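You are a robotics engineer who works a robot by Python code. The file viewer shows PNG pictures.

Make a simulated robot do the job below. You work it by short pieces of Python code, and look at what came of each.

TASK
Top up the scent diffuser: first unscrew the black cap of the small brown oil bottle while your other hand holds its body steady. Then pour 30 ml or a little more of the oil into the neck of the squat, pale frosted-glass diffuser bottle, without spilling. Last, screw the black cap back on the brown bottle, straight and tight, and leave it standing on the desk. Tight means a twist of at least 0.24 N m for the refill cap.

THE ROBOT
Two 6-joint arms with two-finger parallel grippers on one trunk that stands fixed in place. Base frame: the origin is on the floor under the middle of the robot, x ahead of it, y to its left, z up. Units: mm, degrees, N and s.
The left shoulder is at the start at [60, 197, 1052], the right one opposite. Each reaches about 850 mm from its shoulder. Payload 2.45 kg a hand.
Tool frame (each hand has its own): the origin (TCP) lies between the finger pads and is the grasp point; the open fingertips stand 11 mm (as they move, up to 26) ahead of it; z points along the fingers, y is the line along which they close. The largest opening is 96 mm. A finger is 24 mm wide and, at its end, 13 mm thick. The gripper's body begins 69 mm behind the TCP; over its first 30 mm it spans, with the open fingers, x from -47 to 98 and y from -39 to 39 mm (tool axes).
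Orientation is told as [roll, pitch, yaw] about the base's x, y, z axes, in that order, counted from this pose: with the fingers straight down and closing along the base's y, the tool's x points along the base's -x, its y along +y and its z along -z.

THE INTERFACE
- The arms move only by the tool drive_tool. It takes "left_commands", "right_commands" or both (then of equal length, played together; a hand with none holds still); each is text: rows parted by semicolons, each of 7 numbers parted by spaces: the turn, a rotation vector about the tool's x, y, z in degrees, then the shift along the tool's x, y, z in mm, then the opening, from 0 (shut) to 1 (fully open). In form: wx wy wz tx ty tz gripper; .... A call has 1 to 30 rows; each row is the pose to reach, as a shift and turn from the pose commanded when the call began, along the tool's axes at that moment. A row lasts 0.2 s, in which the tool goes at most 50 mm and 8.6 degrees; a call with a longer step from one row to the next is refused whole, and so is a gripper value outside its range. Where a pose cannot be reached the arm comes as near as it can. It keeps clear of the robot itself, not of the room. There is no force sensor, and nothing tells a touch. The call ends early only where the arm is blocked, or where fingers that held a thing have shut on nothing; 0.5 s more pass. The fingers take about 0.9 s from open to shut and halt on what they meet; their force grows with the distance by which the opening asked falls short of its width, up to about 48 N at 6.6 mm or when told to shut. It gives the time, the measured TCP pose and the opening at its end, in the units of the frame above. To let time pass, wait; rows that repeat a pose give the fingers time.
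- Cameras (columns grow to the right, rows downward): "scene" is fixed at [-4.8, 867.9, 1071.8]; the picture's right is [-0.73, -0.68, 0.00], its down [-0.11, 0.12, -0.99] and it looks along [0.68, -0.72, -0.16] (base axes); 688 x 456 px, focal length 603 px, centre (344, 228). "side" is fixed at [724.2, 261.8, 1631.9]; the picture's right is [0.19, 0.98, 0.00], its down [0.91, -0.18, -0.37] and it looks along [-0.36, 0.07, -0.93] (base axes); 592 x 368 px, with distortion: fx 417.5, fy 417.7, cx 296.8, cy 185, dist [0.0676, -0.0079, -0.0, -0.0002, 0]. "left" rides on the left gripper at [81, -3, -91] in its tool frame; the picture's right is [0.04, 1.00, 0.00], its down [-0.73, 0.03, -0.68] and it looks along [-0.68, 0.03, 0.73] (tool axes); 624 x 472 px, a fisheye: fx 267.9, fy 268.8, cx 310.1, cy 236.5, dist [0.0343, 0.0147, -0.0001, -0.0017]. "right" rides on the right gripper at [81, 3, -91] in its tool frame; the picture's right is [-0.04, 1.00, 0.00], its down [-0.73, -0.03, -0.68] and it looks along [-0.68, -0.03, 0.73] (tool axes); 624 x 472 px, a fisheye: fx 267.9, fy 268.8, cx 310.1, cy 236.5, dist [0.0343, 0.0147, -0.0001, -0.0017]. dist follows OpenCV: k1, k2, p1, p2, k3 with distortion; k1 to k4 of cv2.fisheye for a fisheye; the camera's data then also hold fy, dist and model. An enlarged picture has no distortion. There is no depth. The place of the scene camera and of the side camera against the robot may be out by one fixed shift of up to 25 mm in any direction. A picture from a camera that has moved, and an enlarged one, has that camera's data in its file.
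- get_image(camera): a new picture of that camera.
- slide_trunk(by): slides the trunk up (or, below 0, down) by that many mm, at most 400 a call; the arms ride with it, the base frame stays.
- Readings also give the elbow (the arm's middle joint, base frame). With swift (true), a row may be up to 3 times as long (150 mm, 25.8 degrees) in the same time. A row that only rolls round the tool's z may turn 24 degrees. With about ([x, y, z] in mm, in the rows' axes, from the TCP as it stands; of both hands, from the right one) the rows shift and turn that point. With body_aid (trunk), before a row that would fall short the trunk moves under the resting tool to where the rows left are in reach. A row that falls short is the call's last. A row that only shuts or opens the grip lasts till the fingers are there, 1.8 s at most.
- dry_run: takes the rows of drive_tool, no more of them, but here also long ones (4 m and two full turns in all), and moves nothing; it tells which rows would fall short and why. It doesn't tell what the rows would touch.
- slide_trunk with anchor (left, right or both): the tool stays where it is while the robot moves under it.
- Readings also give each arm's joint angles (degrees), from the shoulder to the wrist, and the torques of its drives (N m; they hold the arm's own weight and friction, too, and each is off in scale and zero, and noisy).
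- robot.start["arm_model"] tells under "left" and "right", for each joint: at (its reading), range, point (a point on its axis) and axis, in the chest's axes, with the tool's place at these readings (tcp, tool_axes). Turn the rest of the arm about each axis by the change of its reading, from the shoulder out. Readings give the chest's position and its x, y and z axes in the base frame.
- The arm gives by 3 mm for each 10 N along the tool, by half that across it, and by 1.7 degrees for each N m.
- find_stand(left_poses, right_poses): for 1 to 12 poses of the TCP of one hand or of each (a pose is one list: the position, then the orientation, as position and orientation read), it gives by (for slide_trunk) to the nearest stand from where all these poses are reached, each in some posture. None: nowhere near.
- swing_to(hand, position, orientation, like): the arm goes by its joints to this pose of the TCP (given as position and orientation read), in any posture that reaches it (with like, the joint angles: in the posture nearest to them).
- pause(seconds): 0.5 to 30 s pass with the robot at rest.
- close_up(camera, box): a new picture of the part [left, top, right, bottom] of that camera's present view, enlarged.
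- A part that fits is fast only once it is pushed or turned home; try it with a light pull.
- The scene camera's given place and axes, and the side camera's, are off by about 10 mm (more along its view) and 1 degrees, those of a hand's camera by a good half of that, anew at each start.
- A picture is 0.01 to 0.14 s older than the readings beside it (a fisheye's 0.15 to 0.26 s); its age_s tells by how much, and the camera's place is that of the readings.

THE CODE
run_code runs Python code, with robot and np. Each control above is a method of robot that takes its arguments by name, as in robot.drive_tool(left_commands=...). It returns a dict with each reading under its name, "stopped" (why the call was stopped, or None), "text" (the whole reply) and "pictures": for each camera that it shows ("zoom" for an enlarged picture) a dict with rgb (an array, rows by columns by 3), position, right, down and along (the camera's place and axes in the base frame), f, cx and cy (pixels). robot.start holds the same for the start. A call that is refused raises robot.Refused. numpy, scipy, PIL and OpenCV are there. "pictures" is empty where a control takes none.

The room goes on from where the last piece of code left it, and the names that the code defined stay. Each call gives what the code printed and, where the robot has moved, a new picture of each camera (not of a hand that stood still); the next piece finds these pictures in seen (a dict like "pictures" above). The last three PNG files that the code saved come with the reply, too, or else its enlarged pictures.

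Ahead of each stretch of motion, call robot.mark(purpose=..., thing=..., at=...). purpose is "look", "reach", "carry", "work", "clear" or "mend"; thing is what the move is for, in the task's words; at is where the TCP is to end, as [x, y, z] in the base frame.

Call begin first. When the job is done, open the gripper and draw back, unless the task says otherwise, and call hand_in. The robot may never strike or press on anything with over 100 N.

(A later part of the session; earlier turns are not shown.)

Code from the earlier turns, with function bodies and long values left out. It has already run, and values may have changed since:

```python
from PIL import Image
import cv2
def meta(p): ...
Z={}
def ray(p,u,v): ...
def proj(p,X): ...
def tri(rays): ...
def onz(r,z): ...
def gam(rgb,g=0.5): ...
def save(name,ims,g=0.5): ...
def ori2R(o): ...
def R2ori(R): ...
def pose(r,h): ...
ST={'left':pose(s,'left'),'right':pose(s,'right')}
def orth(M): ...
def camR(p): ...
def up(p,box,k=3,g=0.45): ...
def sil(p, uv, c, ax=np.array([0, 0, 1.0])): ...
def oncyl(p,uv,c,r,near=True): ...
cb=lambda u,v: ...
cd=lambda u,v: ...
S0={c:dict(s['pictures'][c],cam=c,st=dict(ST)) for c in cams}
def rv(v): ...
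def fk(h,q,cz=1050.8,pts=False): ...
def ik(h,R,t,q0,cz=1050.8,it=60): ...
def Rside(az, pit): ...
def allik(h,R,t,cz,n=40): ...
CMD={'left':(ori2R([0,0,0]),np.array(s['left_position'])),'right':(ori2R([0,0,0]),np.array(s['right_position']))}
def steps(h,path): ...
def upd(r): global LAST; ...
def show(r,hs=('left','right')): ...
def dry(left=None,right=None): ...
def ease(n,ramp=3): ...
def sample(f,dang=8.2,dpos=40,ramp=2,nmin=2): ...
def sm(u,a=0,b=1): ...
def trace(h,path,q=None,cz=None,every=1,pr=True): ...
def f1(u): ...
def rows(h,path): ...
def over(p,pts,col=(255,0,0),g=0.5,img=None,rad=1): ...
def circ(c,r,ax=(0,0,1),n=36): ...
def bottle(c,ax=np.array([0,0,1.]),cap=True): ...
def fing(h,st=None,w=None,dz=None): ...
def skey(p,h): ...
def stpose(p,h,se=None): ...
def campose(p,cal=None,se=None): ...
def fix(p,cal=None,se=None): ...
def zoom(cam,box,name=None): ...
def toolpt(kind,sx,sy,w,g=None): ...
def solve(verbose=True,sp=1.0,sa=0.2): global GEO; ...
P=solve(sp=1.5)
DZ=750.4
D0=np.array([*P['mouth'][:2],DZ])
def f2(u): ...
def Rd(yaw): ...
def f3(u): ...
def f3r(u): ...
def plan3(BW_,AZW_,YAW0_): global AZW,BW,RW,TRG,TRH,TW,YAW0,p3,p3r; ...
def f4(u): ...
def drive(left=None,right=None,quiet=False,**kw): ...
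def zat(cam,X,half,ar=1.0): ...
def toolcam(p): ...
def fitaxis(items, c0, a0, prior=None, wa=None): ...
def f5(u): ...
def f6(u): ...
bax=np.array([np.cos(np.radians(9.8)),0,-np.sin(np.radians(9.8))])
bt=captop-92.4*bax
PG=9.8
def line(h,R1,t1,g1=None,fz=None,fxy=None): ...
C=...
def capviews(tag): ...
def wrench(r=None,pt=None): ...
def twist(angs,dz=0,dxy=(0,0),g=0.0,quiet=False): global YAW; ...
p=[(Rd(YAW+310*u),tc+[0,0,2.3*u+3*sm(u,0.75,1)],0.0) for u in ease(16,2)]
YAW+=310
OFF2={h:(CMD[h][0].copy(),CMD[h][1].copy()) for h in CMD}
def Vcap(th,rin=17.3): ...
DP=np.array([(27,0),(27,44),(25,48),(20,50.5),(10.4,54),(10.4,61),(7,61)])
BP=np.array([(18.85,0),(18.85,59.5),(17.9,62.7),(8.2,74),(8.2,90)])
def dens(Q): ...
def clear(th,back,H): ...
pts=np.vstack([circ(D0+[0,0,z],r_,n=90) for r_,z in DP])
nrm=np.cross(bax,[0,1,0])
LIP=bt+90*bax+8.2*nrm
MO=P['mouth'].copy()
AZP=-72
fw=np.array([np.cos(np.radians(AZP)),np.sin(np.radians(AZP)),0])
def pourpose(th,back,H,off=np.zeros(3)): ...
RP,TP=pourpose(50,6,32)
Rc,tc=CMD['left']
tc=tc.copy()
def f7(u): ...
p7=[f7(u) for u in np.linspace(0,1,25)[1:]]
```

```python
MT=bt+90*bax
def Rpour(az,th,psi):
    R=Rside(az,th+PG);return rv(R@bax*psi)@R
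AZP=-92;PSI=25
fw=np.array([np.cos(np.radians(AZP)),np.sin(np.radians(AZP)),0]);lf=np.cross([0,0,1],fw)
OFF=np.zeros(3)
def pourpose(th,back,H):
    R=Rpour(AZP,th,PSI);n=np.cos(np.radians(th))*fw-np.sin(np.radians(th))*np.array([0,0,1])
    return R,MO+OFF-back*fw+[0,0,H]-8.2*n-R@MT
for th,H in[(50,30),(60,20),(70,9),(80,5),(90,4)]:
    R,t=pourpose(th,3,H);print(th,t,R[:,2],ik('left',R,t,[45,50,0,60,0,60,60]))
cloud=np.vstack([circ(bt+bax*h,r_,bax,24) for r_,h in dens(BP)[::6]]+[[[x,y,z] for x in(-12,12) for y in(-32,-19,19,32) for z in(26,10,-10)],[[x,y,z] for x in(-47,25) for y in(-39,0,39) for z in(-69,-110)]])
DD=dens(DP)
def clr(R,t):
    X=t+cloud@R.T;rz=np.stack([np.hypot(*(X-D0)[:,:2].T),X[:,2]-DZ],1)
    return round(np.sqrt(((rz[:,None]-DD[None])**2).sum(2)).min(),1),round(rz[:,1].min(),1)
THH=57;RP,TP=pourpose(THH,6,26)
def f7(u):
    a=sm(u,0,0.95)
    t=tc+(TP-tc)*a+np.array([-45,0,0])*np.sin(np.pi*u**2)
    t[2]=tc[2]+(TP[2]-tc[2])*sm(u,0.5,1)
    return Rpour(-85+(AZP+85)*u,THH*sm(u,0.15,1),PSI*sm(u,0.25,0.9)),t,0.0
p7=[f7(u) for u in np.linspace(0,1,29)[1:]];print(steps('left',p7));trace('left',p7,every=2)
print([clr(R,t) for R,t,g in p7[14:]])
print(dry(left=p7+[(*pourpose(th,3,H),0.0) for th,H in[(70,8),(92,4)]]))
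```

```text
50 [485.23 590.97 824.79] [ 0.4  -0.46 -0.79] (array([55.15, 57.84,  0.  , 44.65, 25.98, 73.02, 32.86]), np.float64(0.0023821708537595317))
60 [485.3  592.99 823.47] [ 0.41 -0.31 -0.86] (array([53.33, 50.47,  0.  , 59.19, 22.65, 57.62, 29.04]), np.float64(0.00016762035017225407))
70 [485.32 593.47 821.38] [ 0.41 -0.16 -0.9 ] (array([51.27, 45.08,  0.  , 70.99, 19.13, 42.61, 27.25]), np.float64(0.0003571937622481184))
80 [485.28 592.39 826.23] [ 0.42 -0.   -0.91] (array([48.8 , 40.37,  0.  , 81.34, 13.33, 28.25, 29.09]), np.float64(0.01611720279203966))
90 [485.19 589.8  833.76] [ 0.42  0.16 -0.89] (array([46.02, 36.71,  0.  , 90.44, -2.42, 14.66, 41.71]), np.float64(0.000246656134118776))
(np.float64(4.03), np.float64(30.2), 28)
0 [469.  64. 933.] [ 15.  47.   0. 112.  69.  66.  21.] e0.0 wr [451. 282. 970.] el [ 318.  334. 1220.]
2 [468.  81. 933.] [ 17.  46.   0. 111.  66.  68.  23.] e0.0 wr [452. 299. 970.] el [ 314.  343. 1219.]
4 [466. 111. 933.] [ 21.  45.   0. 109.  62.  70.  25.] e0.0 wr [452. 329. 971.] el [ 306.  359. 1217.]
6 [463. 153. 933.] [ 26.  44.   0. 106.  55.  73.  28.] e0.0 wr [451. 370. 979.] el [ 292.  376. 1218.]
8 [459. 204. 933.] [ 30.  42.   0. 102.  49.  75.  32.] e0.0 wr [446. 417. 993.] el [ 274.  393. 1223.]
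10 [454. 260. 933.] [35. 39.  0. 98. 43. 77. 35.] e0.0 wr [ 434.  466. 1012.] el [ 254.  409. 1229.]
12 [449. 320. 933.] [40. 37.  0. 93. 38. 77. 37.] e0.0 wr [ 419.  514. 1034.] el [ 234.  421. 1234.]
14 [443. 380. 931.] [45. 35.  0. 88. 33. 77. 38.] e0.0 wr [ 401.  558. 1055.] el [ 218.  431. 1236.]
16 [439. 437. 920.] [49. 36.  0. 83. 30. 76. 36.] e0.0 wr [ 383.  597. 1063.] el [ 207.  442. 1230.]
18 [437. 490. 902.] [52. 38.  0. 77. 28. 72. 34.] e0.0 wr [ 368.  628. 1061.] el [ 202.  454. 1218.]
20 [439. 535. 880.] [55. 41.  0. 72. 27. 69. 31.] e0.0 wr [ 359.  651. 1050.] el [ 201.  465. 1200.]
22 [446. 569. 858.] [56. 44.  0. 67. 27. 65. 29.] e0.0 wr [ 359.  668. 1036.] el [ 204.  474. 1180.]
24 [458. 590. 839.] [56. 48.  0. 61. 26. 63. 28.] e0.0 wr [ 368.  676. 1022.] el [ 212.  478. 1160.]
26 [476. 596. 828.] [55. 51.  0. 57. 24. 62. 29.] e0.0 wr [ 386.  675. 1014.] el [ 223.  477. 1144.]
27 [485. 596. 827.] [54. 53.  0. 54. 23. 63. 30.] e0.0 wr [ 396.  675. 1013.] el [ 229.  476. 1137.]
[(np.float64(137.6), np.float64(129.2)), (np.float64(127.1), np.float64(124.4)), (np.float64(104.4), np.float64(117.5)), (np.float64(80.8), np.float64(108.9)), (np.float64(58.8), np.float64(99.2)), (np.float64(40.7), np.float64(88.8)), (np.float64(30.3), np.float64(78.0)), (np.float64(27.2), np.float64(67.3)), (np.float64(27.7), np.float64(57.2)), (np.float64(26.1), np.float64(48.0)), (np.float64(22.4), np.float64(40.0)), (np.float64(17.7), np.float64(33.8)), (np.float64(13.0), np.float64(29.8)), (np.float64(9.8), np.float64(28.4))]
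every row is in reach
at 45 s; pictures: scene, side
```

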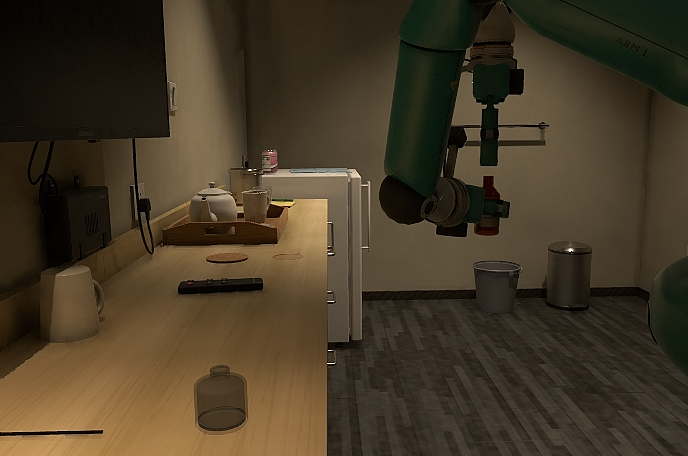

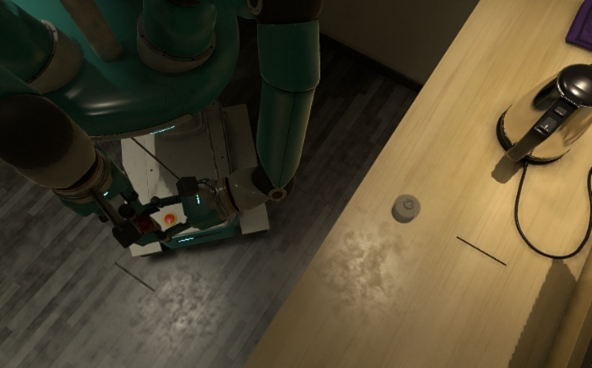

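```python
print('kettle handle',tri([ray(fix(S0['side']),512,155),ray(fix(S0['left']),566,178)]),tri([ray(fix(S0['side']),543,128),ray(fix(S0['left']),578,175)]))
AZP=-95;PSI=19
fw=np.array([np.cos(np.radians(AZP)),np.sin(np.radians(AZP)),0]);lf=np.cross([0,0,1],fw)
for th,H in[(57,26),(70,9),(80,5),(91,4)]:
    R,t=pourpose(th,3,H);print(th,t,ik('left',R,t,[45,50,0,60,0,60,60]))
THH=58;RP,TP=pourpose(THH,6,26);TWc=tc.copy()
def f7(u):
    t=TWc+(TP-TWc)*sm(u,0,0.93)+np.array([-42,0,0])*sm(u,0.05,0.65)*(1-sm(u,0.68,1))
    t[2]=TWc[2]+(TP[2]-TWc[2])*sm(u,0.5,1)
    return Rpour(-85+(AZP+85)*sm(u),THH*sm(u,0.15,1),PSI*sm(u,0.25,0.9)),t,0.0
p7=[f7(u) for u in np.linspace(0,1,30)[1:]];print(steps('left',p7));trace('left',p7,every=3)
print([float(clr(R,t)[0]) for R,t,g in p7[14:]])
print(dry(left=p7))
```

```text
kettle handle (array([451.86, 723.25, 929.29]), [25.9, 25.9]) (array([434.02, 769.12, 934.96]), [1.7, 1.7])
57 [489.26 592.78 827.22] (array([51.78, 58.17,  0.  , 41.05, 16.18, 73.97, 33.8 ]), np.float64(0.0016099551307071187))
70 [489.34 593.61 821.81] (array([49.24, 48.46,  0.  , 62.25, 10.04, 51.51, 32.54]), np.float64(0.02508668431938969))
80 [489.24 592.46 826.68] (array([46.8 , 42.78,  0.  , 74.54,  2.4 , 36.56, 36.59]), np.float64(2.188266585657729e-05))
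91 [488.97 589.45 835.04] (array([ 43.78,  38.09,   0.  ,  85.9 , -16.12,  22.17,  52.23]), np.float64(0.012915601559677407))
(np.float64(3.69), np.float64(29.7), 29)
0 [469.  64. 933.] [ 15.  47.   0. 112.  70.  66.  21.] e0.0 wr [450. 282. 970.] el [ 318.  334. 1220.]
3 [468.  94. 933.] [ 19.  46.   0. 110.  65.  68.  23.] e0.0 wr [451. 311. 970.] el [ 310.  350. 1218.]
6 [462. 151. 933.] [ 26.  44.   0. 106.  56.  73.  28.] e0.0 wr [449. 368. 977.] el [ 292.  376. 1218.]
9 [455. 228. 933.] [ 33.  41.   0. 100.  46.  77.  33.] e0.0 wr [442. 439. 999.] el [ 267.  401. 1224.]
12 [448. 315. 933.] [39. 38.  0. 91. 36. 80. 37.] e0.0 wr [ 429.  513. 1030.] el [ 241.  420. 1228.]
15 [443. 403. 929.] [45. 38.  0. 80. 29. 82. 39.] e0.0 wr [ 413.  579. 1060.] el [ 225.  436. 1223.]
18 [443. 484. 909.] [50. 41.  0. 69. 24. 81. 37.] e0.0 wr [ 400.  632. 1067.] el [ 220.  453. 1201.]
21 [452. 548. 878.] [53. 47.  0. 57. 20. 78. 34.] e0.0 wr [ 397.  668. 1056.] el [ 224.  468. 1168.]
24 [473. 588. 848.] [53. 54.  0. 45. 18. 76. 33.] e0.0 wr [ 409.  684. 1037.] el [ 236.  474. 1128.]
27 [488. 596. 830.] [52. 58.  0. 41. 16. 74. 34.] e0.0 wr [ 424.  680. 1024.] el [ 247.  471. 1111.]
28 [490. 596. 828.] [52. 58.  0. 41. 16. 73. 34.] e0.0 wr [ 425.  679. 1023.] el [ 247.  471. 1110.]
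[138.9, 130.1, 111.4, 88.4, 66.5, 46.7, 32.0, 26.2, 25.8, 26.0, 23.0, 18.8, 16.0, 13.1, 11.8]
every row is in reach
at 45 s; pictures: scene, side
```

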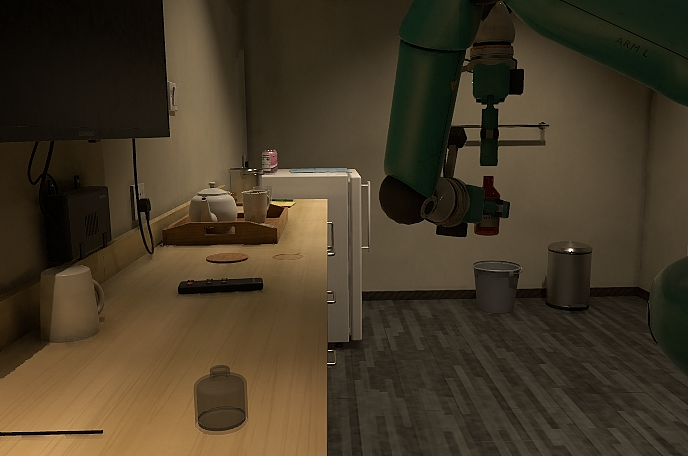

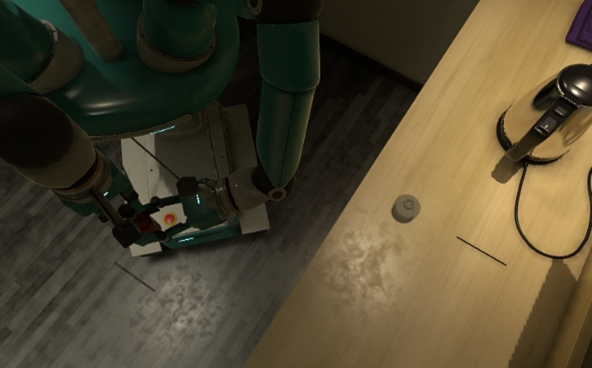

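```python
robot.mark(purpose='carry',thing='small brown oil bottle',at=TP.round(1).tolist())
r=drive(left=p7)
def pourviews(tag,ov=True):
    R,t=ST['left'];mc=t+R@MT;mid=(mc+MO)/2
    Z['l'+tag]=zat('left',mid,55);Z['s'+tag]=zoom('scene',[150,322,264,398]);Z['t'+tag]=zoom('side',[378,172,440,234]);Z['sl'+tag]=zoom('scene',[183,362,259,438])
    pts=np.vstack([circ(mc,8.2,R@bax),circ(MO,10.4),circ(MO,7)])
    save('a.png',[over(Z[k+tag],pts,g=.6,rad=0) if ov else gam(Z[k+tag]['rgb'],.6) for k in 'lst'],1)
pourviews('26')
```

```text
t 51.0 stopped None chest [0.7, 0.1, 1050.8]
left [487.9, 595.0, 827.0] [-17.4, 22.8, 88.7] w 37.0 | cmd [489.54 595.93 828.1 ] [-17.41  22.69  88.44] 
   q [51.8, 57.2, 0.0, 42.4, 15.9, 72.7, 33.5] tau [-4.68, -20.4, 0.04, -7.48, 0.68, 0.47, 0.04]
right [470.1, 51.9, 1022.7] [0.0, -0.1, -149.1] w 20.8 | cmd [ 470.02   51.09 1022.2 ] [   0.    0. -149.] 
   q [-36.3, 42.0, 0.0, 81.6, -17.2, 69.5, -166.8] tau [-5.4, -14.32, -0.82, -7.17, -0.06, -0.2, -0.02]
at 52 s; pictures: scene, left, side, a.png
```

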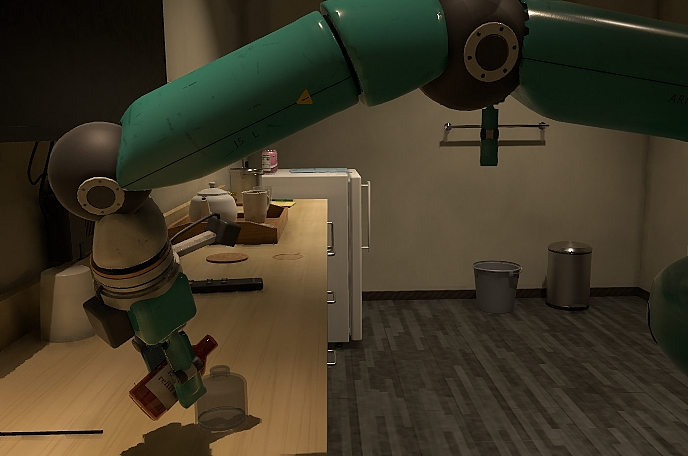

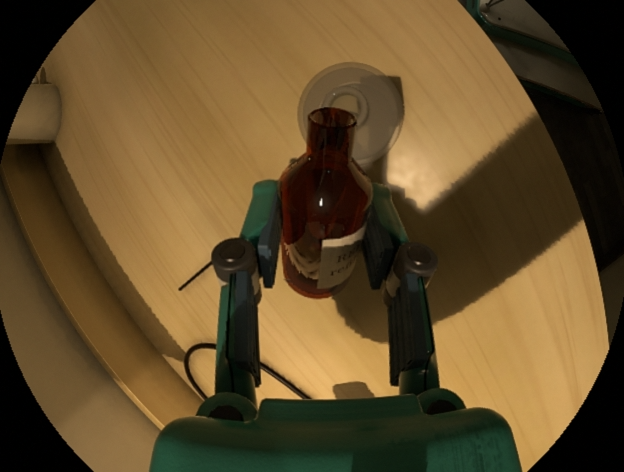

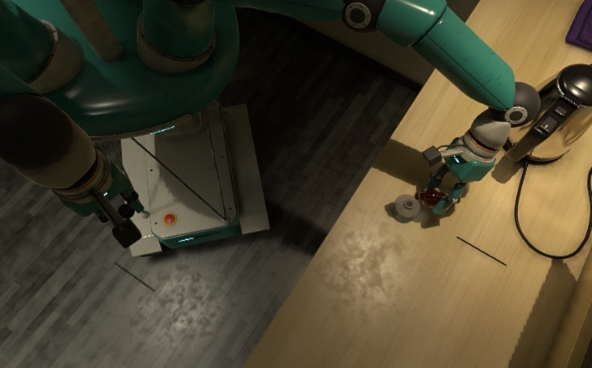

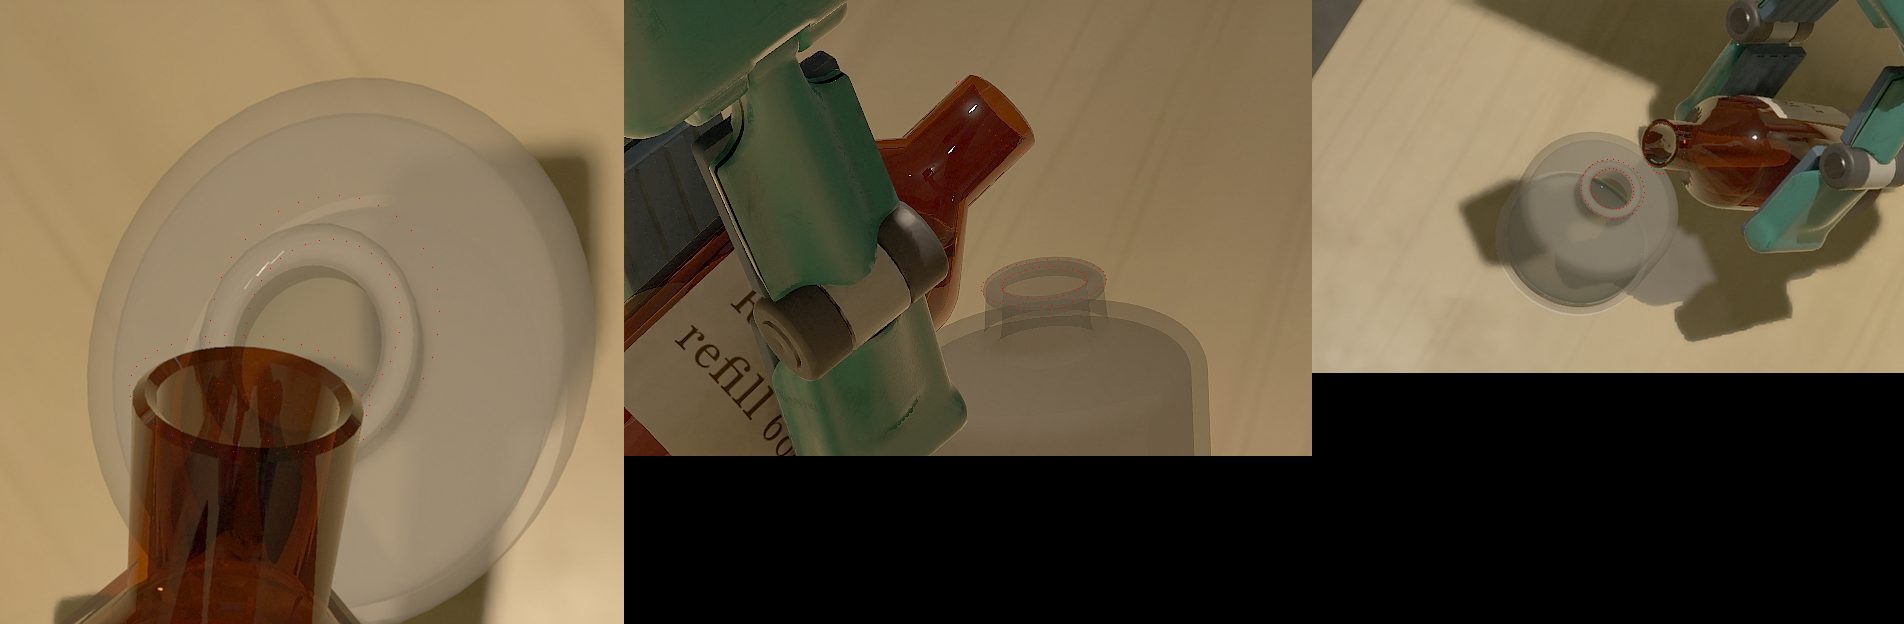

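```python
def relm(tag,bm,dm):
    B,eb=tri([ray(fix(Z[k+tag]),*bm[k]) for k in 'st']);D,ed=tri([ray(fix(Z[k+tag]),*dm[k]) for k in 'st'])
    # left camera: shift it so that it agrees on the bottle mouth
    ql=fix(Z['l'+tag]);o,d=ray(ql,*bm['l']);R,t=ST['left'];L=np.linalg.norm(t+R@MT-o);ql['position']=B-d*L
    D2,e2=tri([ray(fix(Z[k+tag]),*dm[k]) for k in 'st']+[ray(ql,*dm['l'])])
    F=np.stack([fw,lf,[0,0,1]]);print('B',B,eb,'D',D,ed,'D2',D2,e2);print('rel fw,lf,up',F@(B-D),F@(B-D2))
    Rc,tc=CMD['left'];print('planned',F@(tc+Rc@MT-MO-OFF),'reading',t+R@MT,'tilt',np.degrees(np.arccos((R@bax)[2])))
    return B,D,D2
DM={'s':(1045.5-624,283),'t':(1611-1312,190)}
B,D,D2=relm('26',{'s':(998.5-624,110),'t':(1659.5-1312,143),'l':(248,400)},dict(DM,l=(310.5,341)))
R,t=ST['left'];a_=R@bax
pts=np.vstack([circ(B,8.2,a_),circ(B-16*a_,8.2,a_),circ(B-30.3*a_,18.85,a_,72),circ(B-89*a_,18.85,a_,72),circ(D,10.4),circ(D,7)])
Z['s27']=zoom('scene',[110,325,270,432])
save('a.png',[cv2.resize(over(Z['s26'],pts,g=.6,rad=0)[40:400,230:560],None,fx=2,fy=2),cv2.resize(over(Z['t26'],pts,g=.6,rad=0)[70:270,230:500],None,fx=3,fy=3)],1)
save('b.png',[over(Z['s27'],pts,g=.5,rad=0)],1)
```

```text
B [486.58 547.44 843.8 ] [0.4, 0.4] D [488.77 538.69 810.29] [0.1, 0.1] D2 [488.53 538.61 810.29] [0.1, 0.3, 0.4]
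rel fw,lf,up [-8.53 -2.94 33.51] [-8.63 -2.71 33.51]
planned [-10.35  -0.    32.95] reading [487.86 548.62 842.61] tilt 57.8870088337114
at 52 s; pictures: a.png, b.png
```

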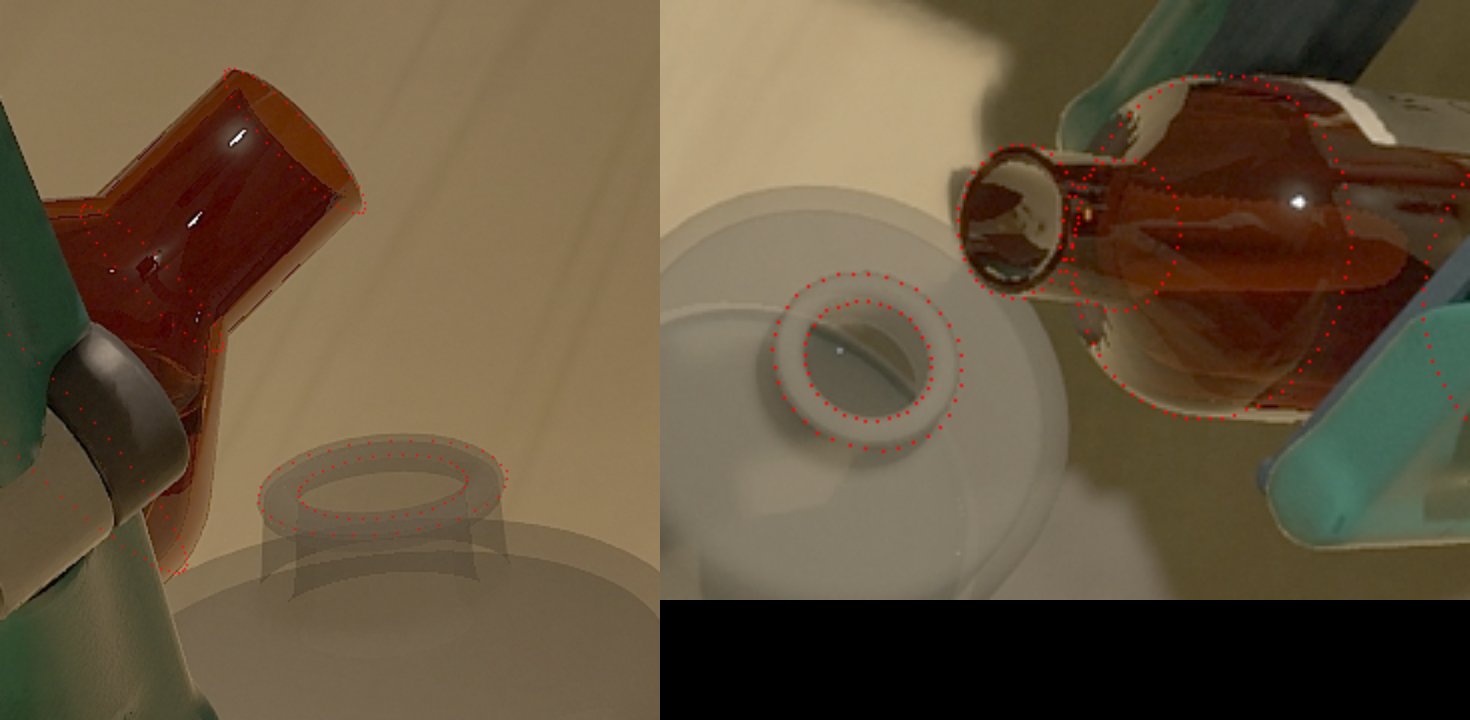

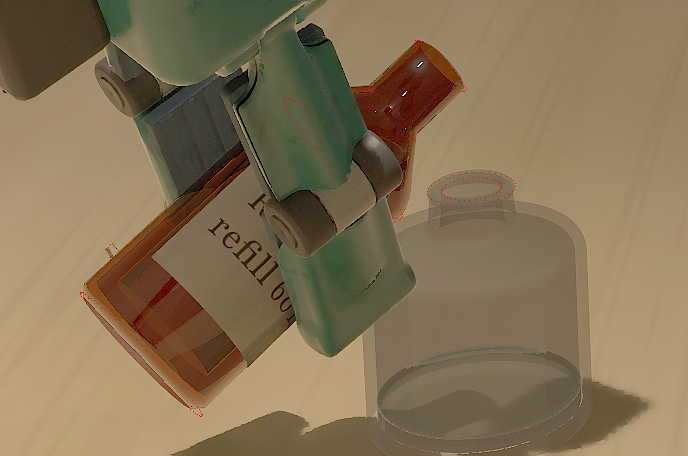

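```python
OFF1=-1.75*fw+2.8*lf+np.array([0,0,0.6]);PS=np.array([THH,6,26.])
def pourto(th,back,H,n,off=None,ramp=1,hold=0):
    global OFF,PS
    o0=OFF.copy();o1=o0 if off is None else off;e=np.array([th,back,H],float);p=[]
    for u in ease(n,ramp):
        OFF=o0+(o1-o0)*min(1,1.5*u);p.append((*pourpose(*(PS+(e-PS)*u)),0.0))
    PS=e;return p
p=pourto(68,3,11.5,6,OFF1,2);print([clear(*(np.array([58,6,26])+(PS-[58,6,26])*u))[0] for u in(0,.3,.6,1)])
robot.mark(purpose='work',thing='oil into the diffuser bottle',at=pourpose(90,3,4)[1].round(1).tolist())
r=drive(left=p);pourviews('28',False)
```

```text
[np.float64(12.4), np.float64(10.0), np.float64(7.5), np.float64(3.9)]
t 53.2 stopped None chest [0.8, 0.2, 1050.8]
left [492.6, 594.5, 820.7] [-18.1, 12.5, 88.3] w 37.0 | cmd [492.28 595.15 823.12] [-18.03  12.7   88.26] 
   q [49.5, 49.7, 0.0, 59.1, 11.0, 54.8, 32.8] tau [-4.57, -20.26, 0.27, -7.18, 0.58, 0.04, -0.04]
right [470.2, 51.9, 1022.7] [0.0, -0.1, -149.1] w 20.8 | cmd [ 470.02   51.09 1022.2 ] [   0.    0. -149.] 
   q [-36.3, 42.0, 0.0, 81.6, -17.2, 69.5, -166.8] tau [-5.42, -14.74, -0.56, -7.09, -0.05, -0.25, -0.02]
at 54 s; pictures: scene, left, side, a.png
```

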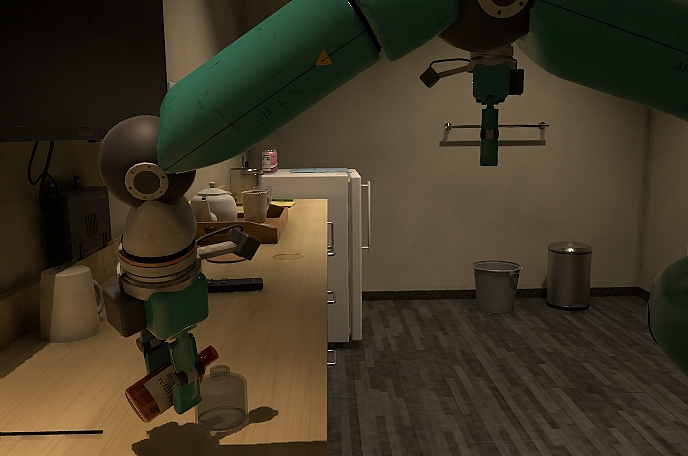

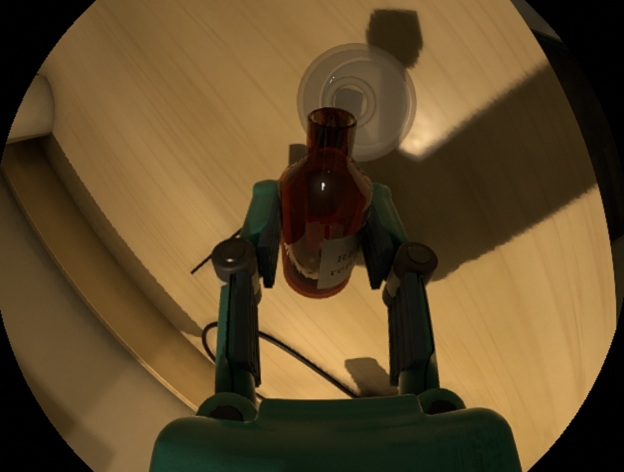

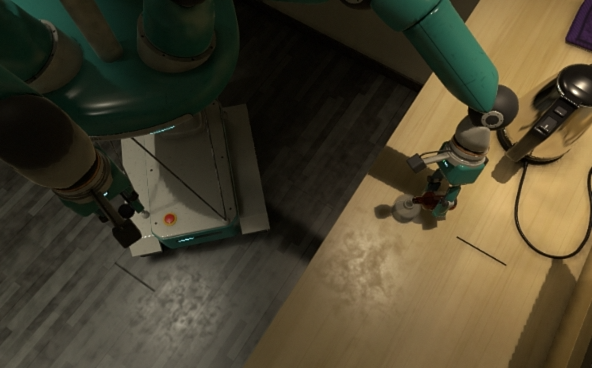

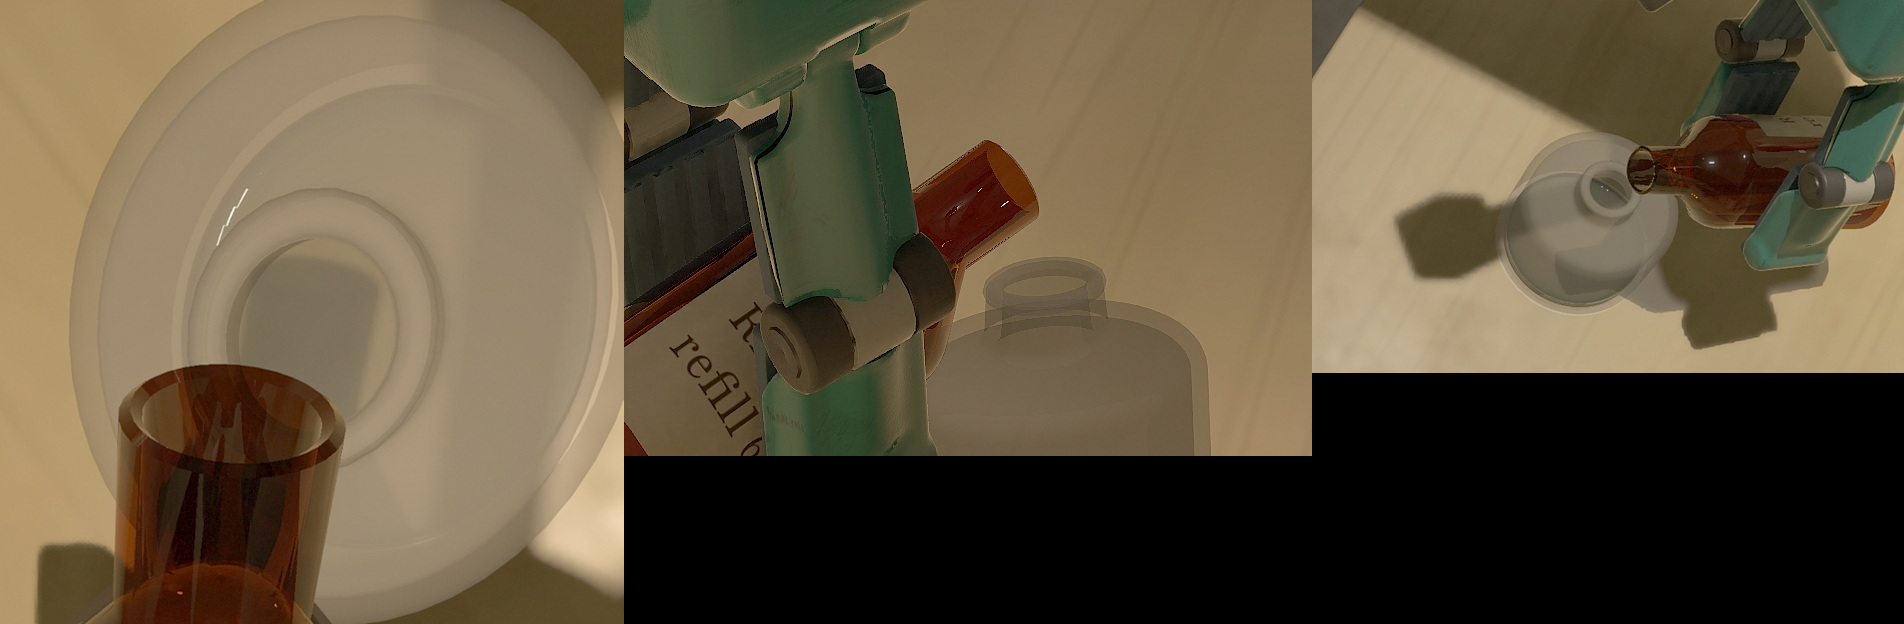

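```python
B,D,D2=relm('28',{'s':(1010-624,176),'t':(1642.5-1312,169.5),'l':(231.5,419)},dict(DM,l=(310,330)))
def chk(tag,B):
    R,t=ST['left'];a_=R@bax;n=-(np.array([0,0,1])-a_[2]*a_);n/=np.linalg.norm(n);L=B+8.2*n
    pts=np.vstack([circ(B,8.2,a_),circ(D,7),np.linspace(L,[L[0],L[1],D[2]],12),D[None]])
    print('lip',np.stack([fw,lf,[0,0,1]])@(L-D))
    save('b.png',[cv2.resize(over(Z['s'+tag],pts,g=.6,rad=0)[110:370,290:540],None,fx=3,fy=3),cv2.resize(over(Z['t'+tag],pts,g=.6,rad=0)[110:260,240:420],None,fx=4,fy=4)],1)
chk('28',B)
```

```text
B [489.99 543.9  830.47] [0.0, 0.0] D [488.77 538.69 810.29] [0.1, 0.1] D2 [488.73 538.53 810.29] [0.1, 0.2, 0.3]
rel fw,lf,up [-5.3   0.76 20.18] [-5.46  0.79 20.18]
planned [-6.07 -0.   19.1 ] reading [492.22 546.08 827.78] tilt 68.2083129950725
lip [-2.26  0.76 12.56]
at 54 s; pictures: b.png
```

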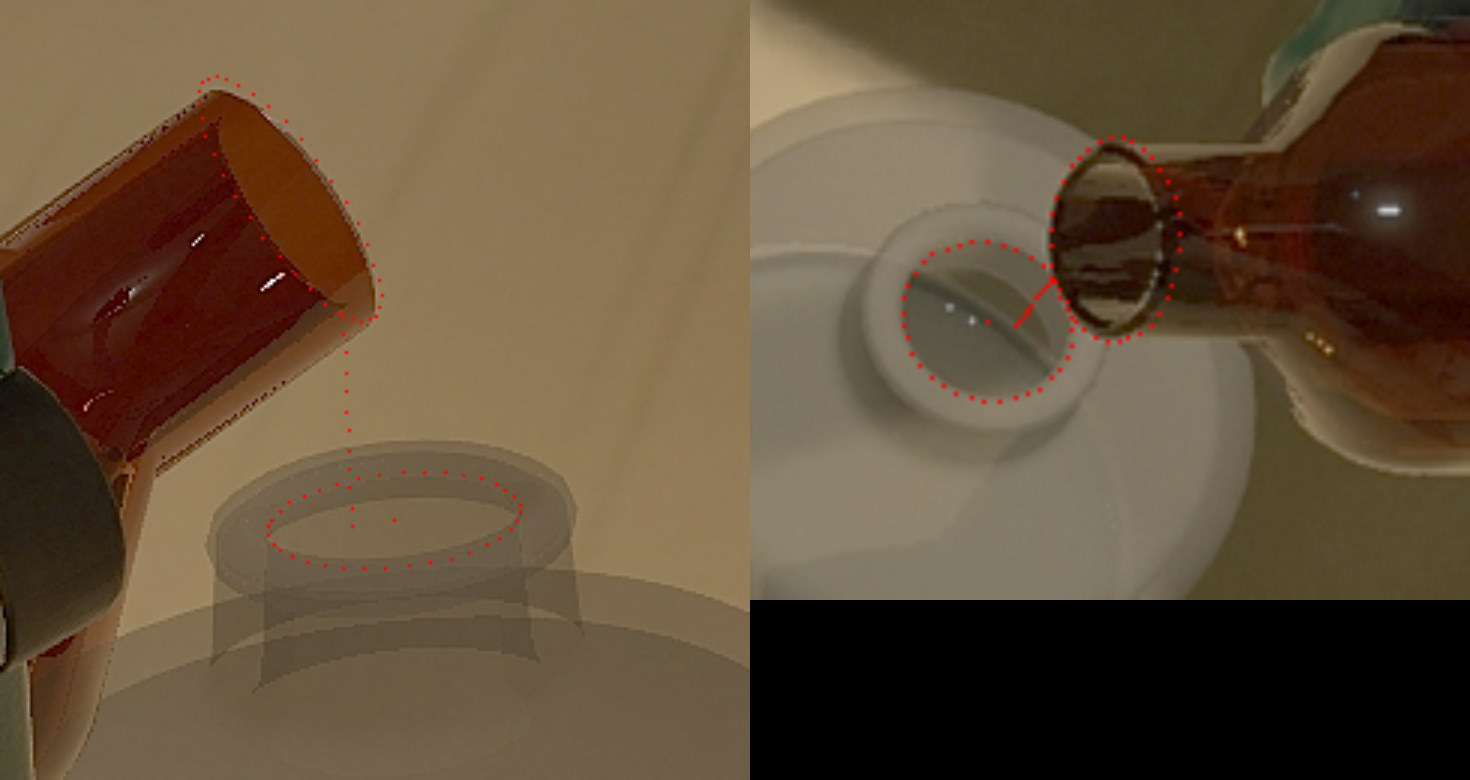

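```python
def pourviews(tag):
    R,t=ST['left'];mc=t+R@MT;mid=(mc+MO)/2
    Z['s'+tag]=zoom('scene',[150,322,264,398]);Z['l'+tag]=zat('left',mid,55);Z['t'+tag]=zoom('side',[378,172,440,234]);Z['sl'+tag]=zoom('scene',[183,362,259,438])
    save('a.png',[Z[k+tag] for k in 'lst'],.6)
    im=gam(Z['sl'+tag]['rgb'],.7).copy();q=fix(Z['sl'+tag]);dv=q['position']-DB;dv[2]=0;dv/=np.linalg.norm(dv)
    for ml in range(0,50,5):
        u,v=proj(q,DB+dv*24.2+[0,0,LV0+ml/1.84])[0];cv2.line(im,(int(u)-6,int(round(v))),(int(u)+6,int(round(v))),(255,0,0),1);cv2.putText(im,str(ml),(int(u)+10,int(v)+4),0,0.4,(255,255,0),1)
    Image.fromarray(cv2.resize(im,None,fx=2,fy=2)).save('b.png')
DB=np.array([D[0],D[1],DZ]);LV0=oncyl(Z['sd2'],cd(560,1187),DB,24.2);print(LV0,oncyl(Z['sd2'],cd(570,798),DB,24.2,False),sil(Z['sd2'],cd(134,1040),DB),sil(Z['sd2'],cd(995,945),DB))
p=pourto(71,3,9,2,OFF-0.6*lf,0)+pourto(76,3,6,8,None,0)
r=drive(left=p);pourviews('29')
```

```text
8.19 8.3 (np.float64(-24.2), np.float64(8.13)) (np.float64(24.25), np.float64(8.44))
t 56.0 stopped None chest [0.8, 0.2, 1050.8]
left [491.3, 594.7, 823.3] [-18.6, 4.7, 88.4] w 37.0 | cmd [491.64 594.66 824.76] [-18.48   4.72  88.19] 
   q [47.7, 45.0, 0.0, 69.3, 6.0, 42.7, 34.5] tau [-5.02, -19.35, -0.24, -7.43, 0.29, -0.1, 0.07]
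right [470.2, 51.9, 1022.7] [0.0, -0.1, -149.1] w 20.8 | cmd [ 470.02   51.09 1022.2 ] [   0.    0. -149.] 
   q [-36.3, 42.0, 0.0, 81.6, -17.2, 69.5, -166.8] tau [-5.34, -14.35, -0.68, -7.32, -0.06, -0.18, -0.03]
at 57 s; pictures: scene, left, side, a.png, b.png
```

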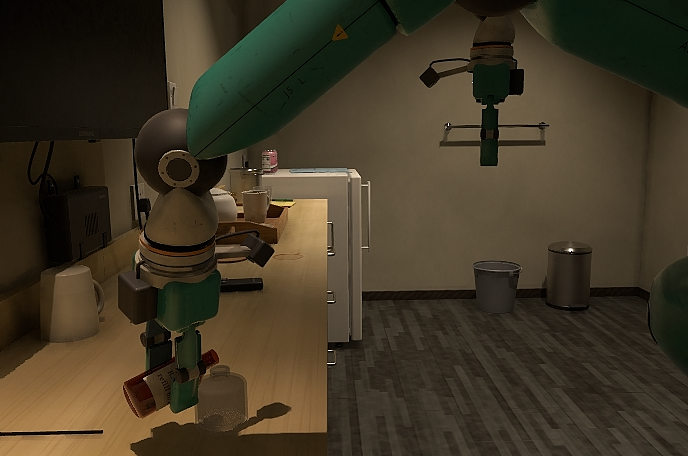

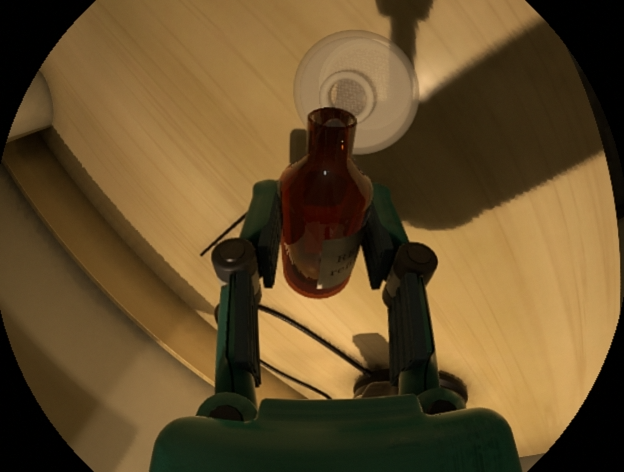

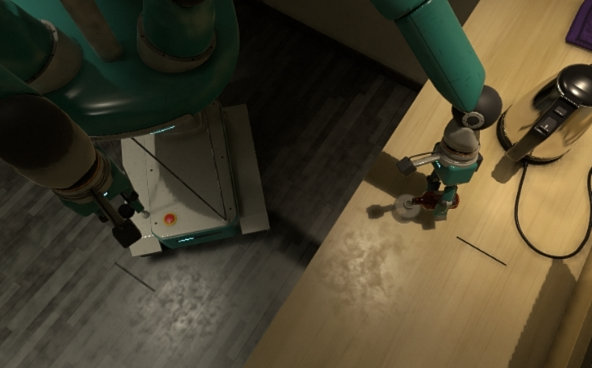

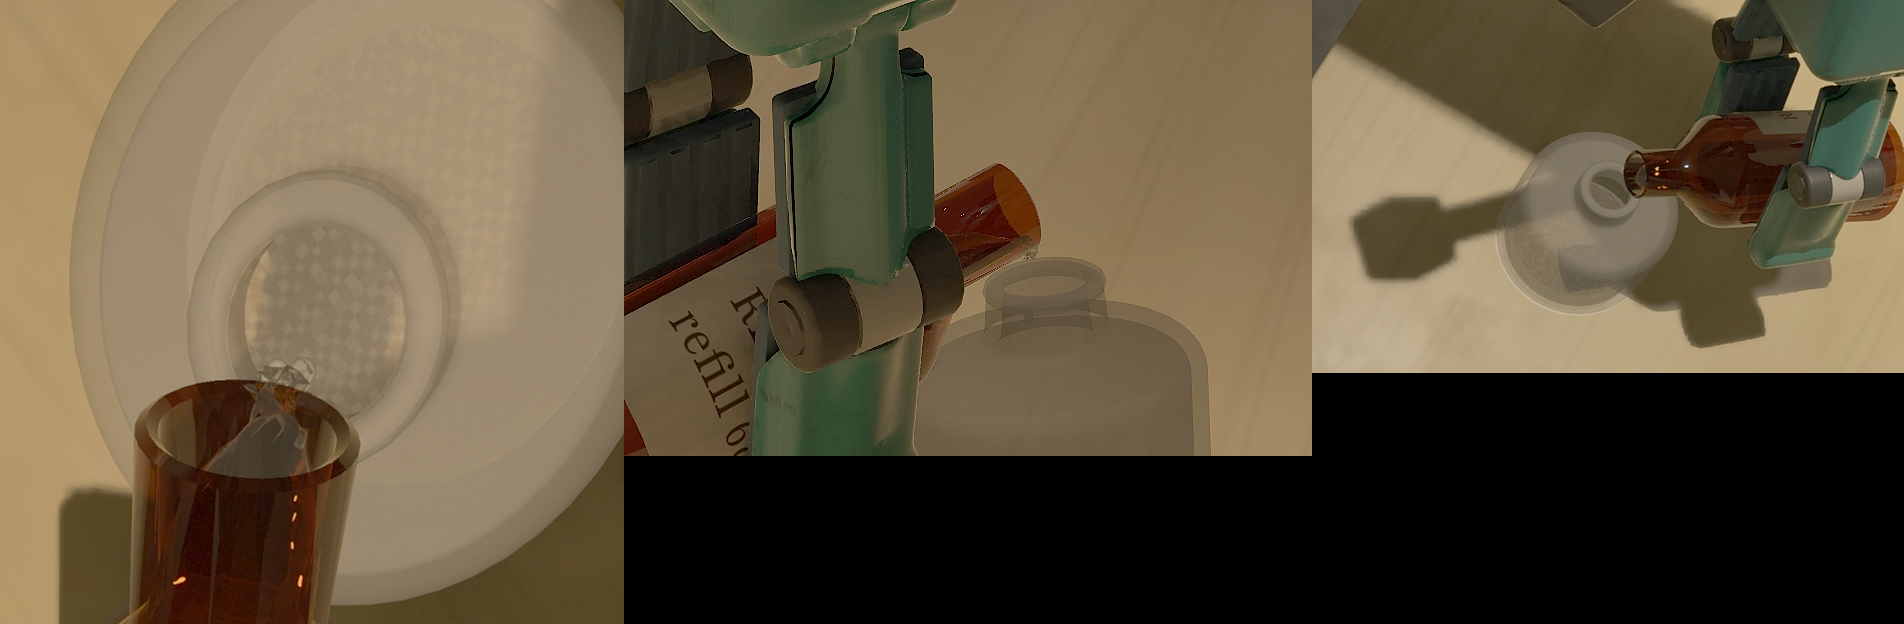

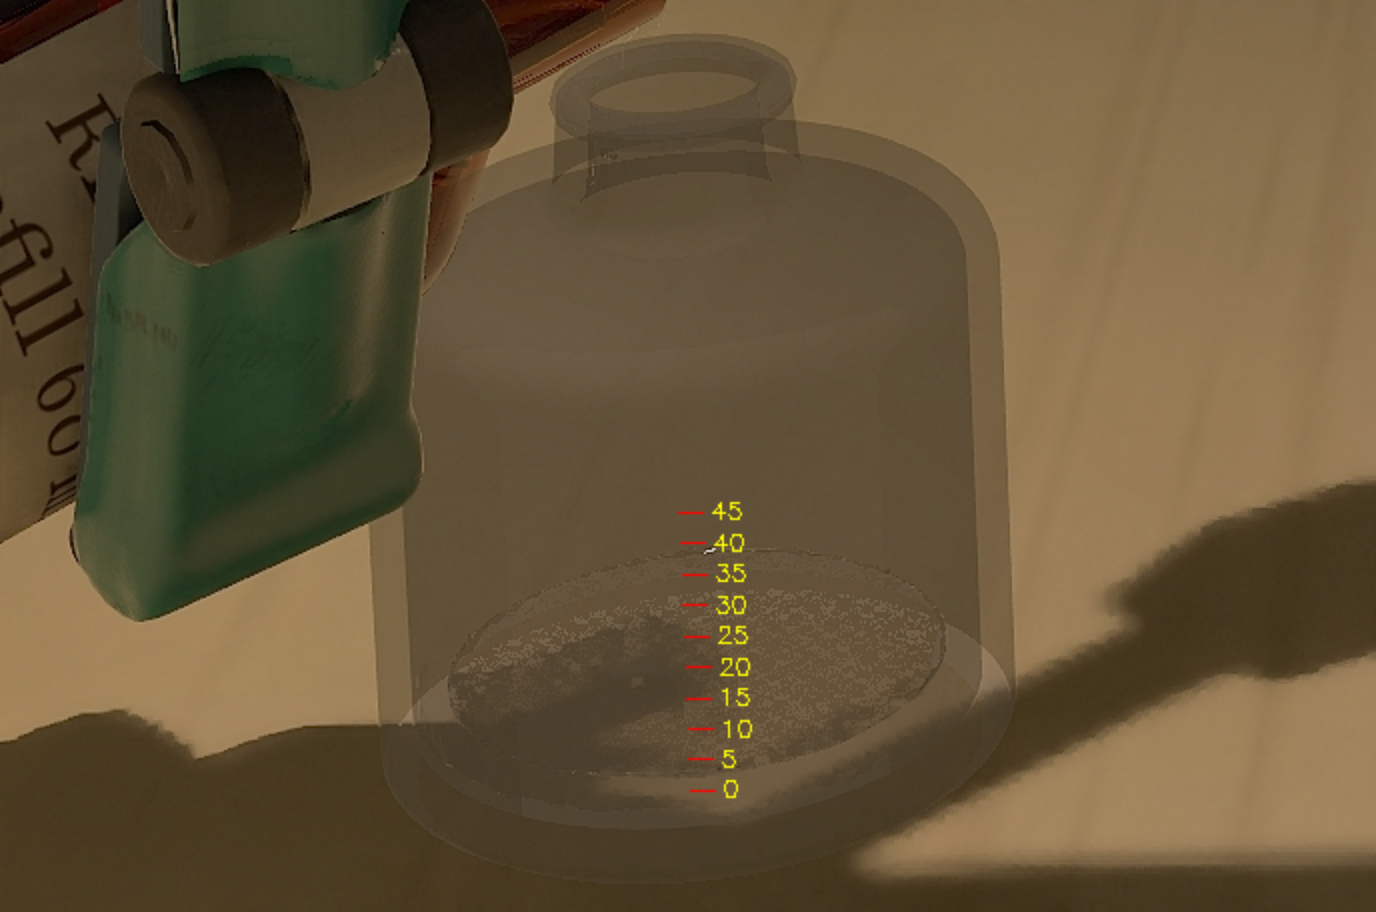

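```python
def enh(a,k=4):
    a=a.astype(float);lo,hi=np.percentile(a,0.5),np.percentile(a,99.9);a=np.clip((a-lo)/(hi-lo),0,1)**0.8
    return cv2.resize((a*255).astype(np.uint8),None,fx=k,fy=k,interpolation=cv2.INTER_CUBIC)
pourviews('30')
Image.fromarray(np.hstack([enh(Z[k]['rgb'][200:450,330:510]) for k in('s29','s30')])).save('c.png')
```

```text
at 57 s; pictures: a.png, b.png, c.png
```

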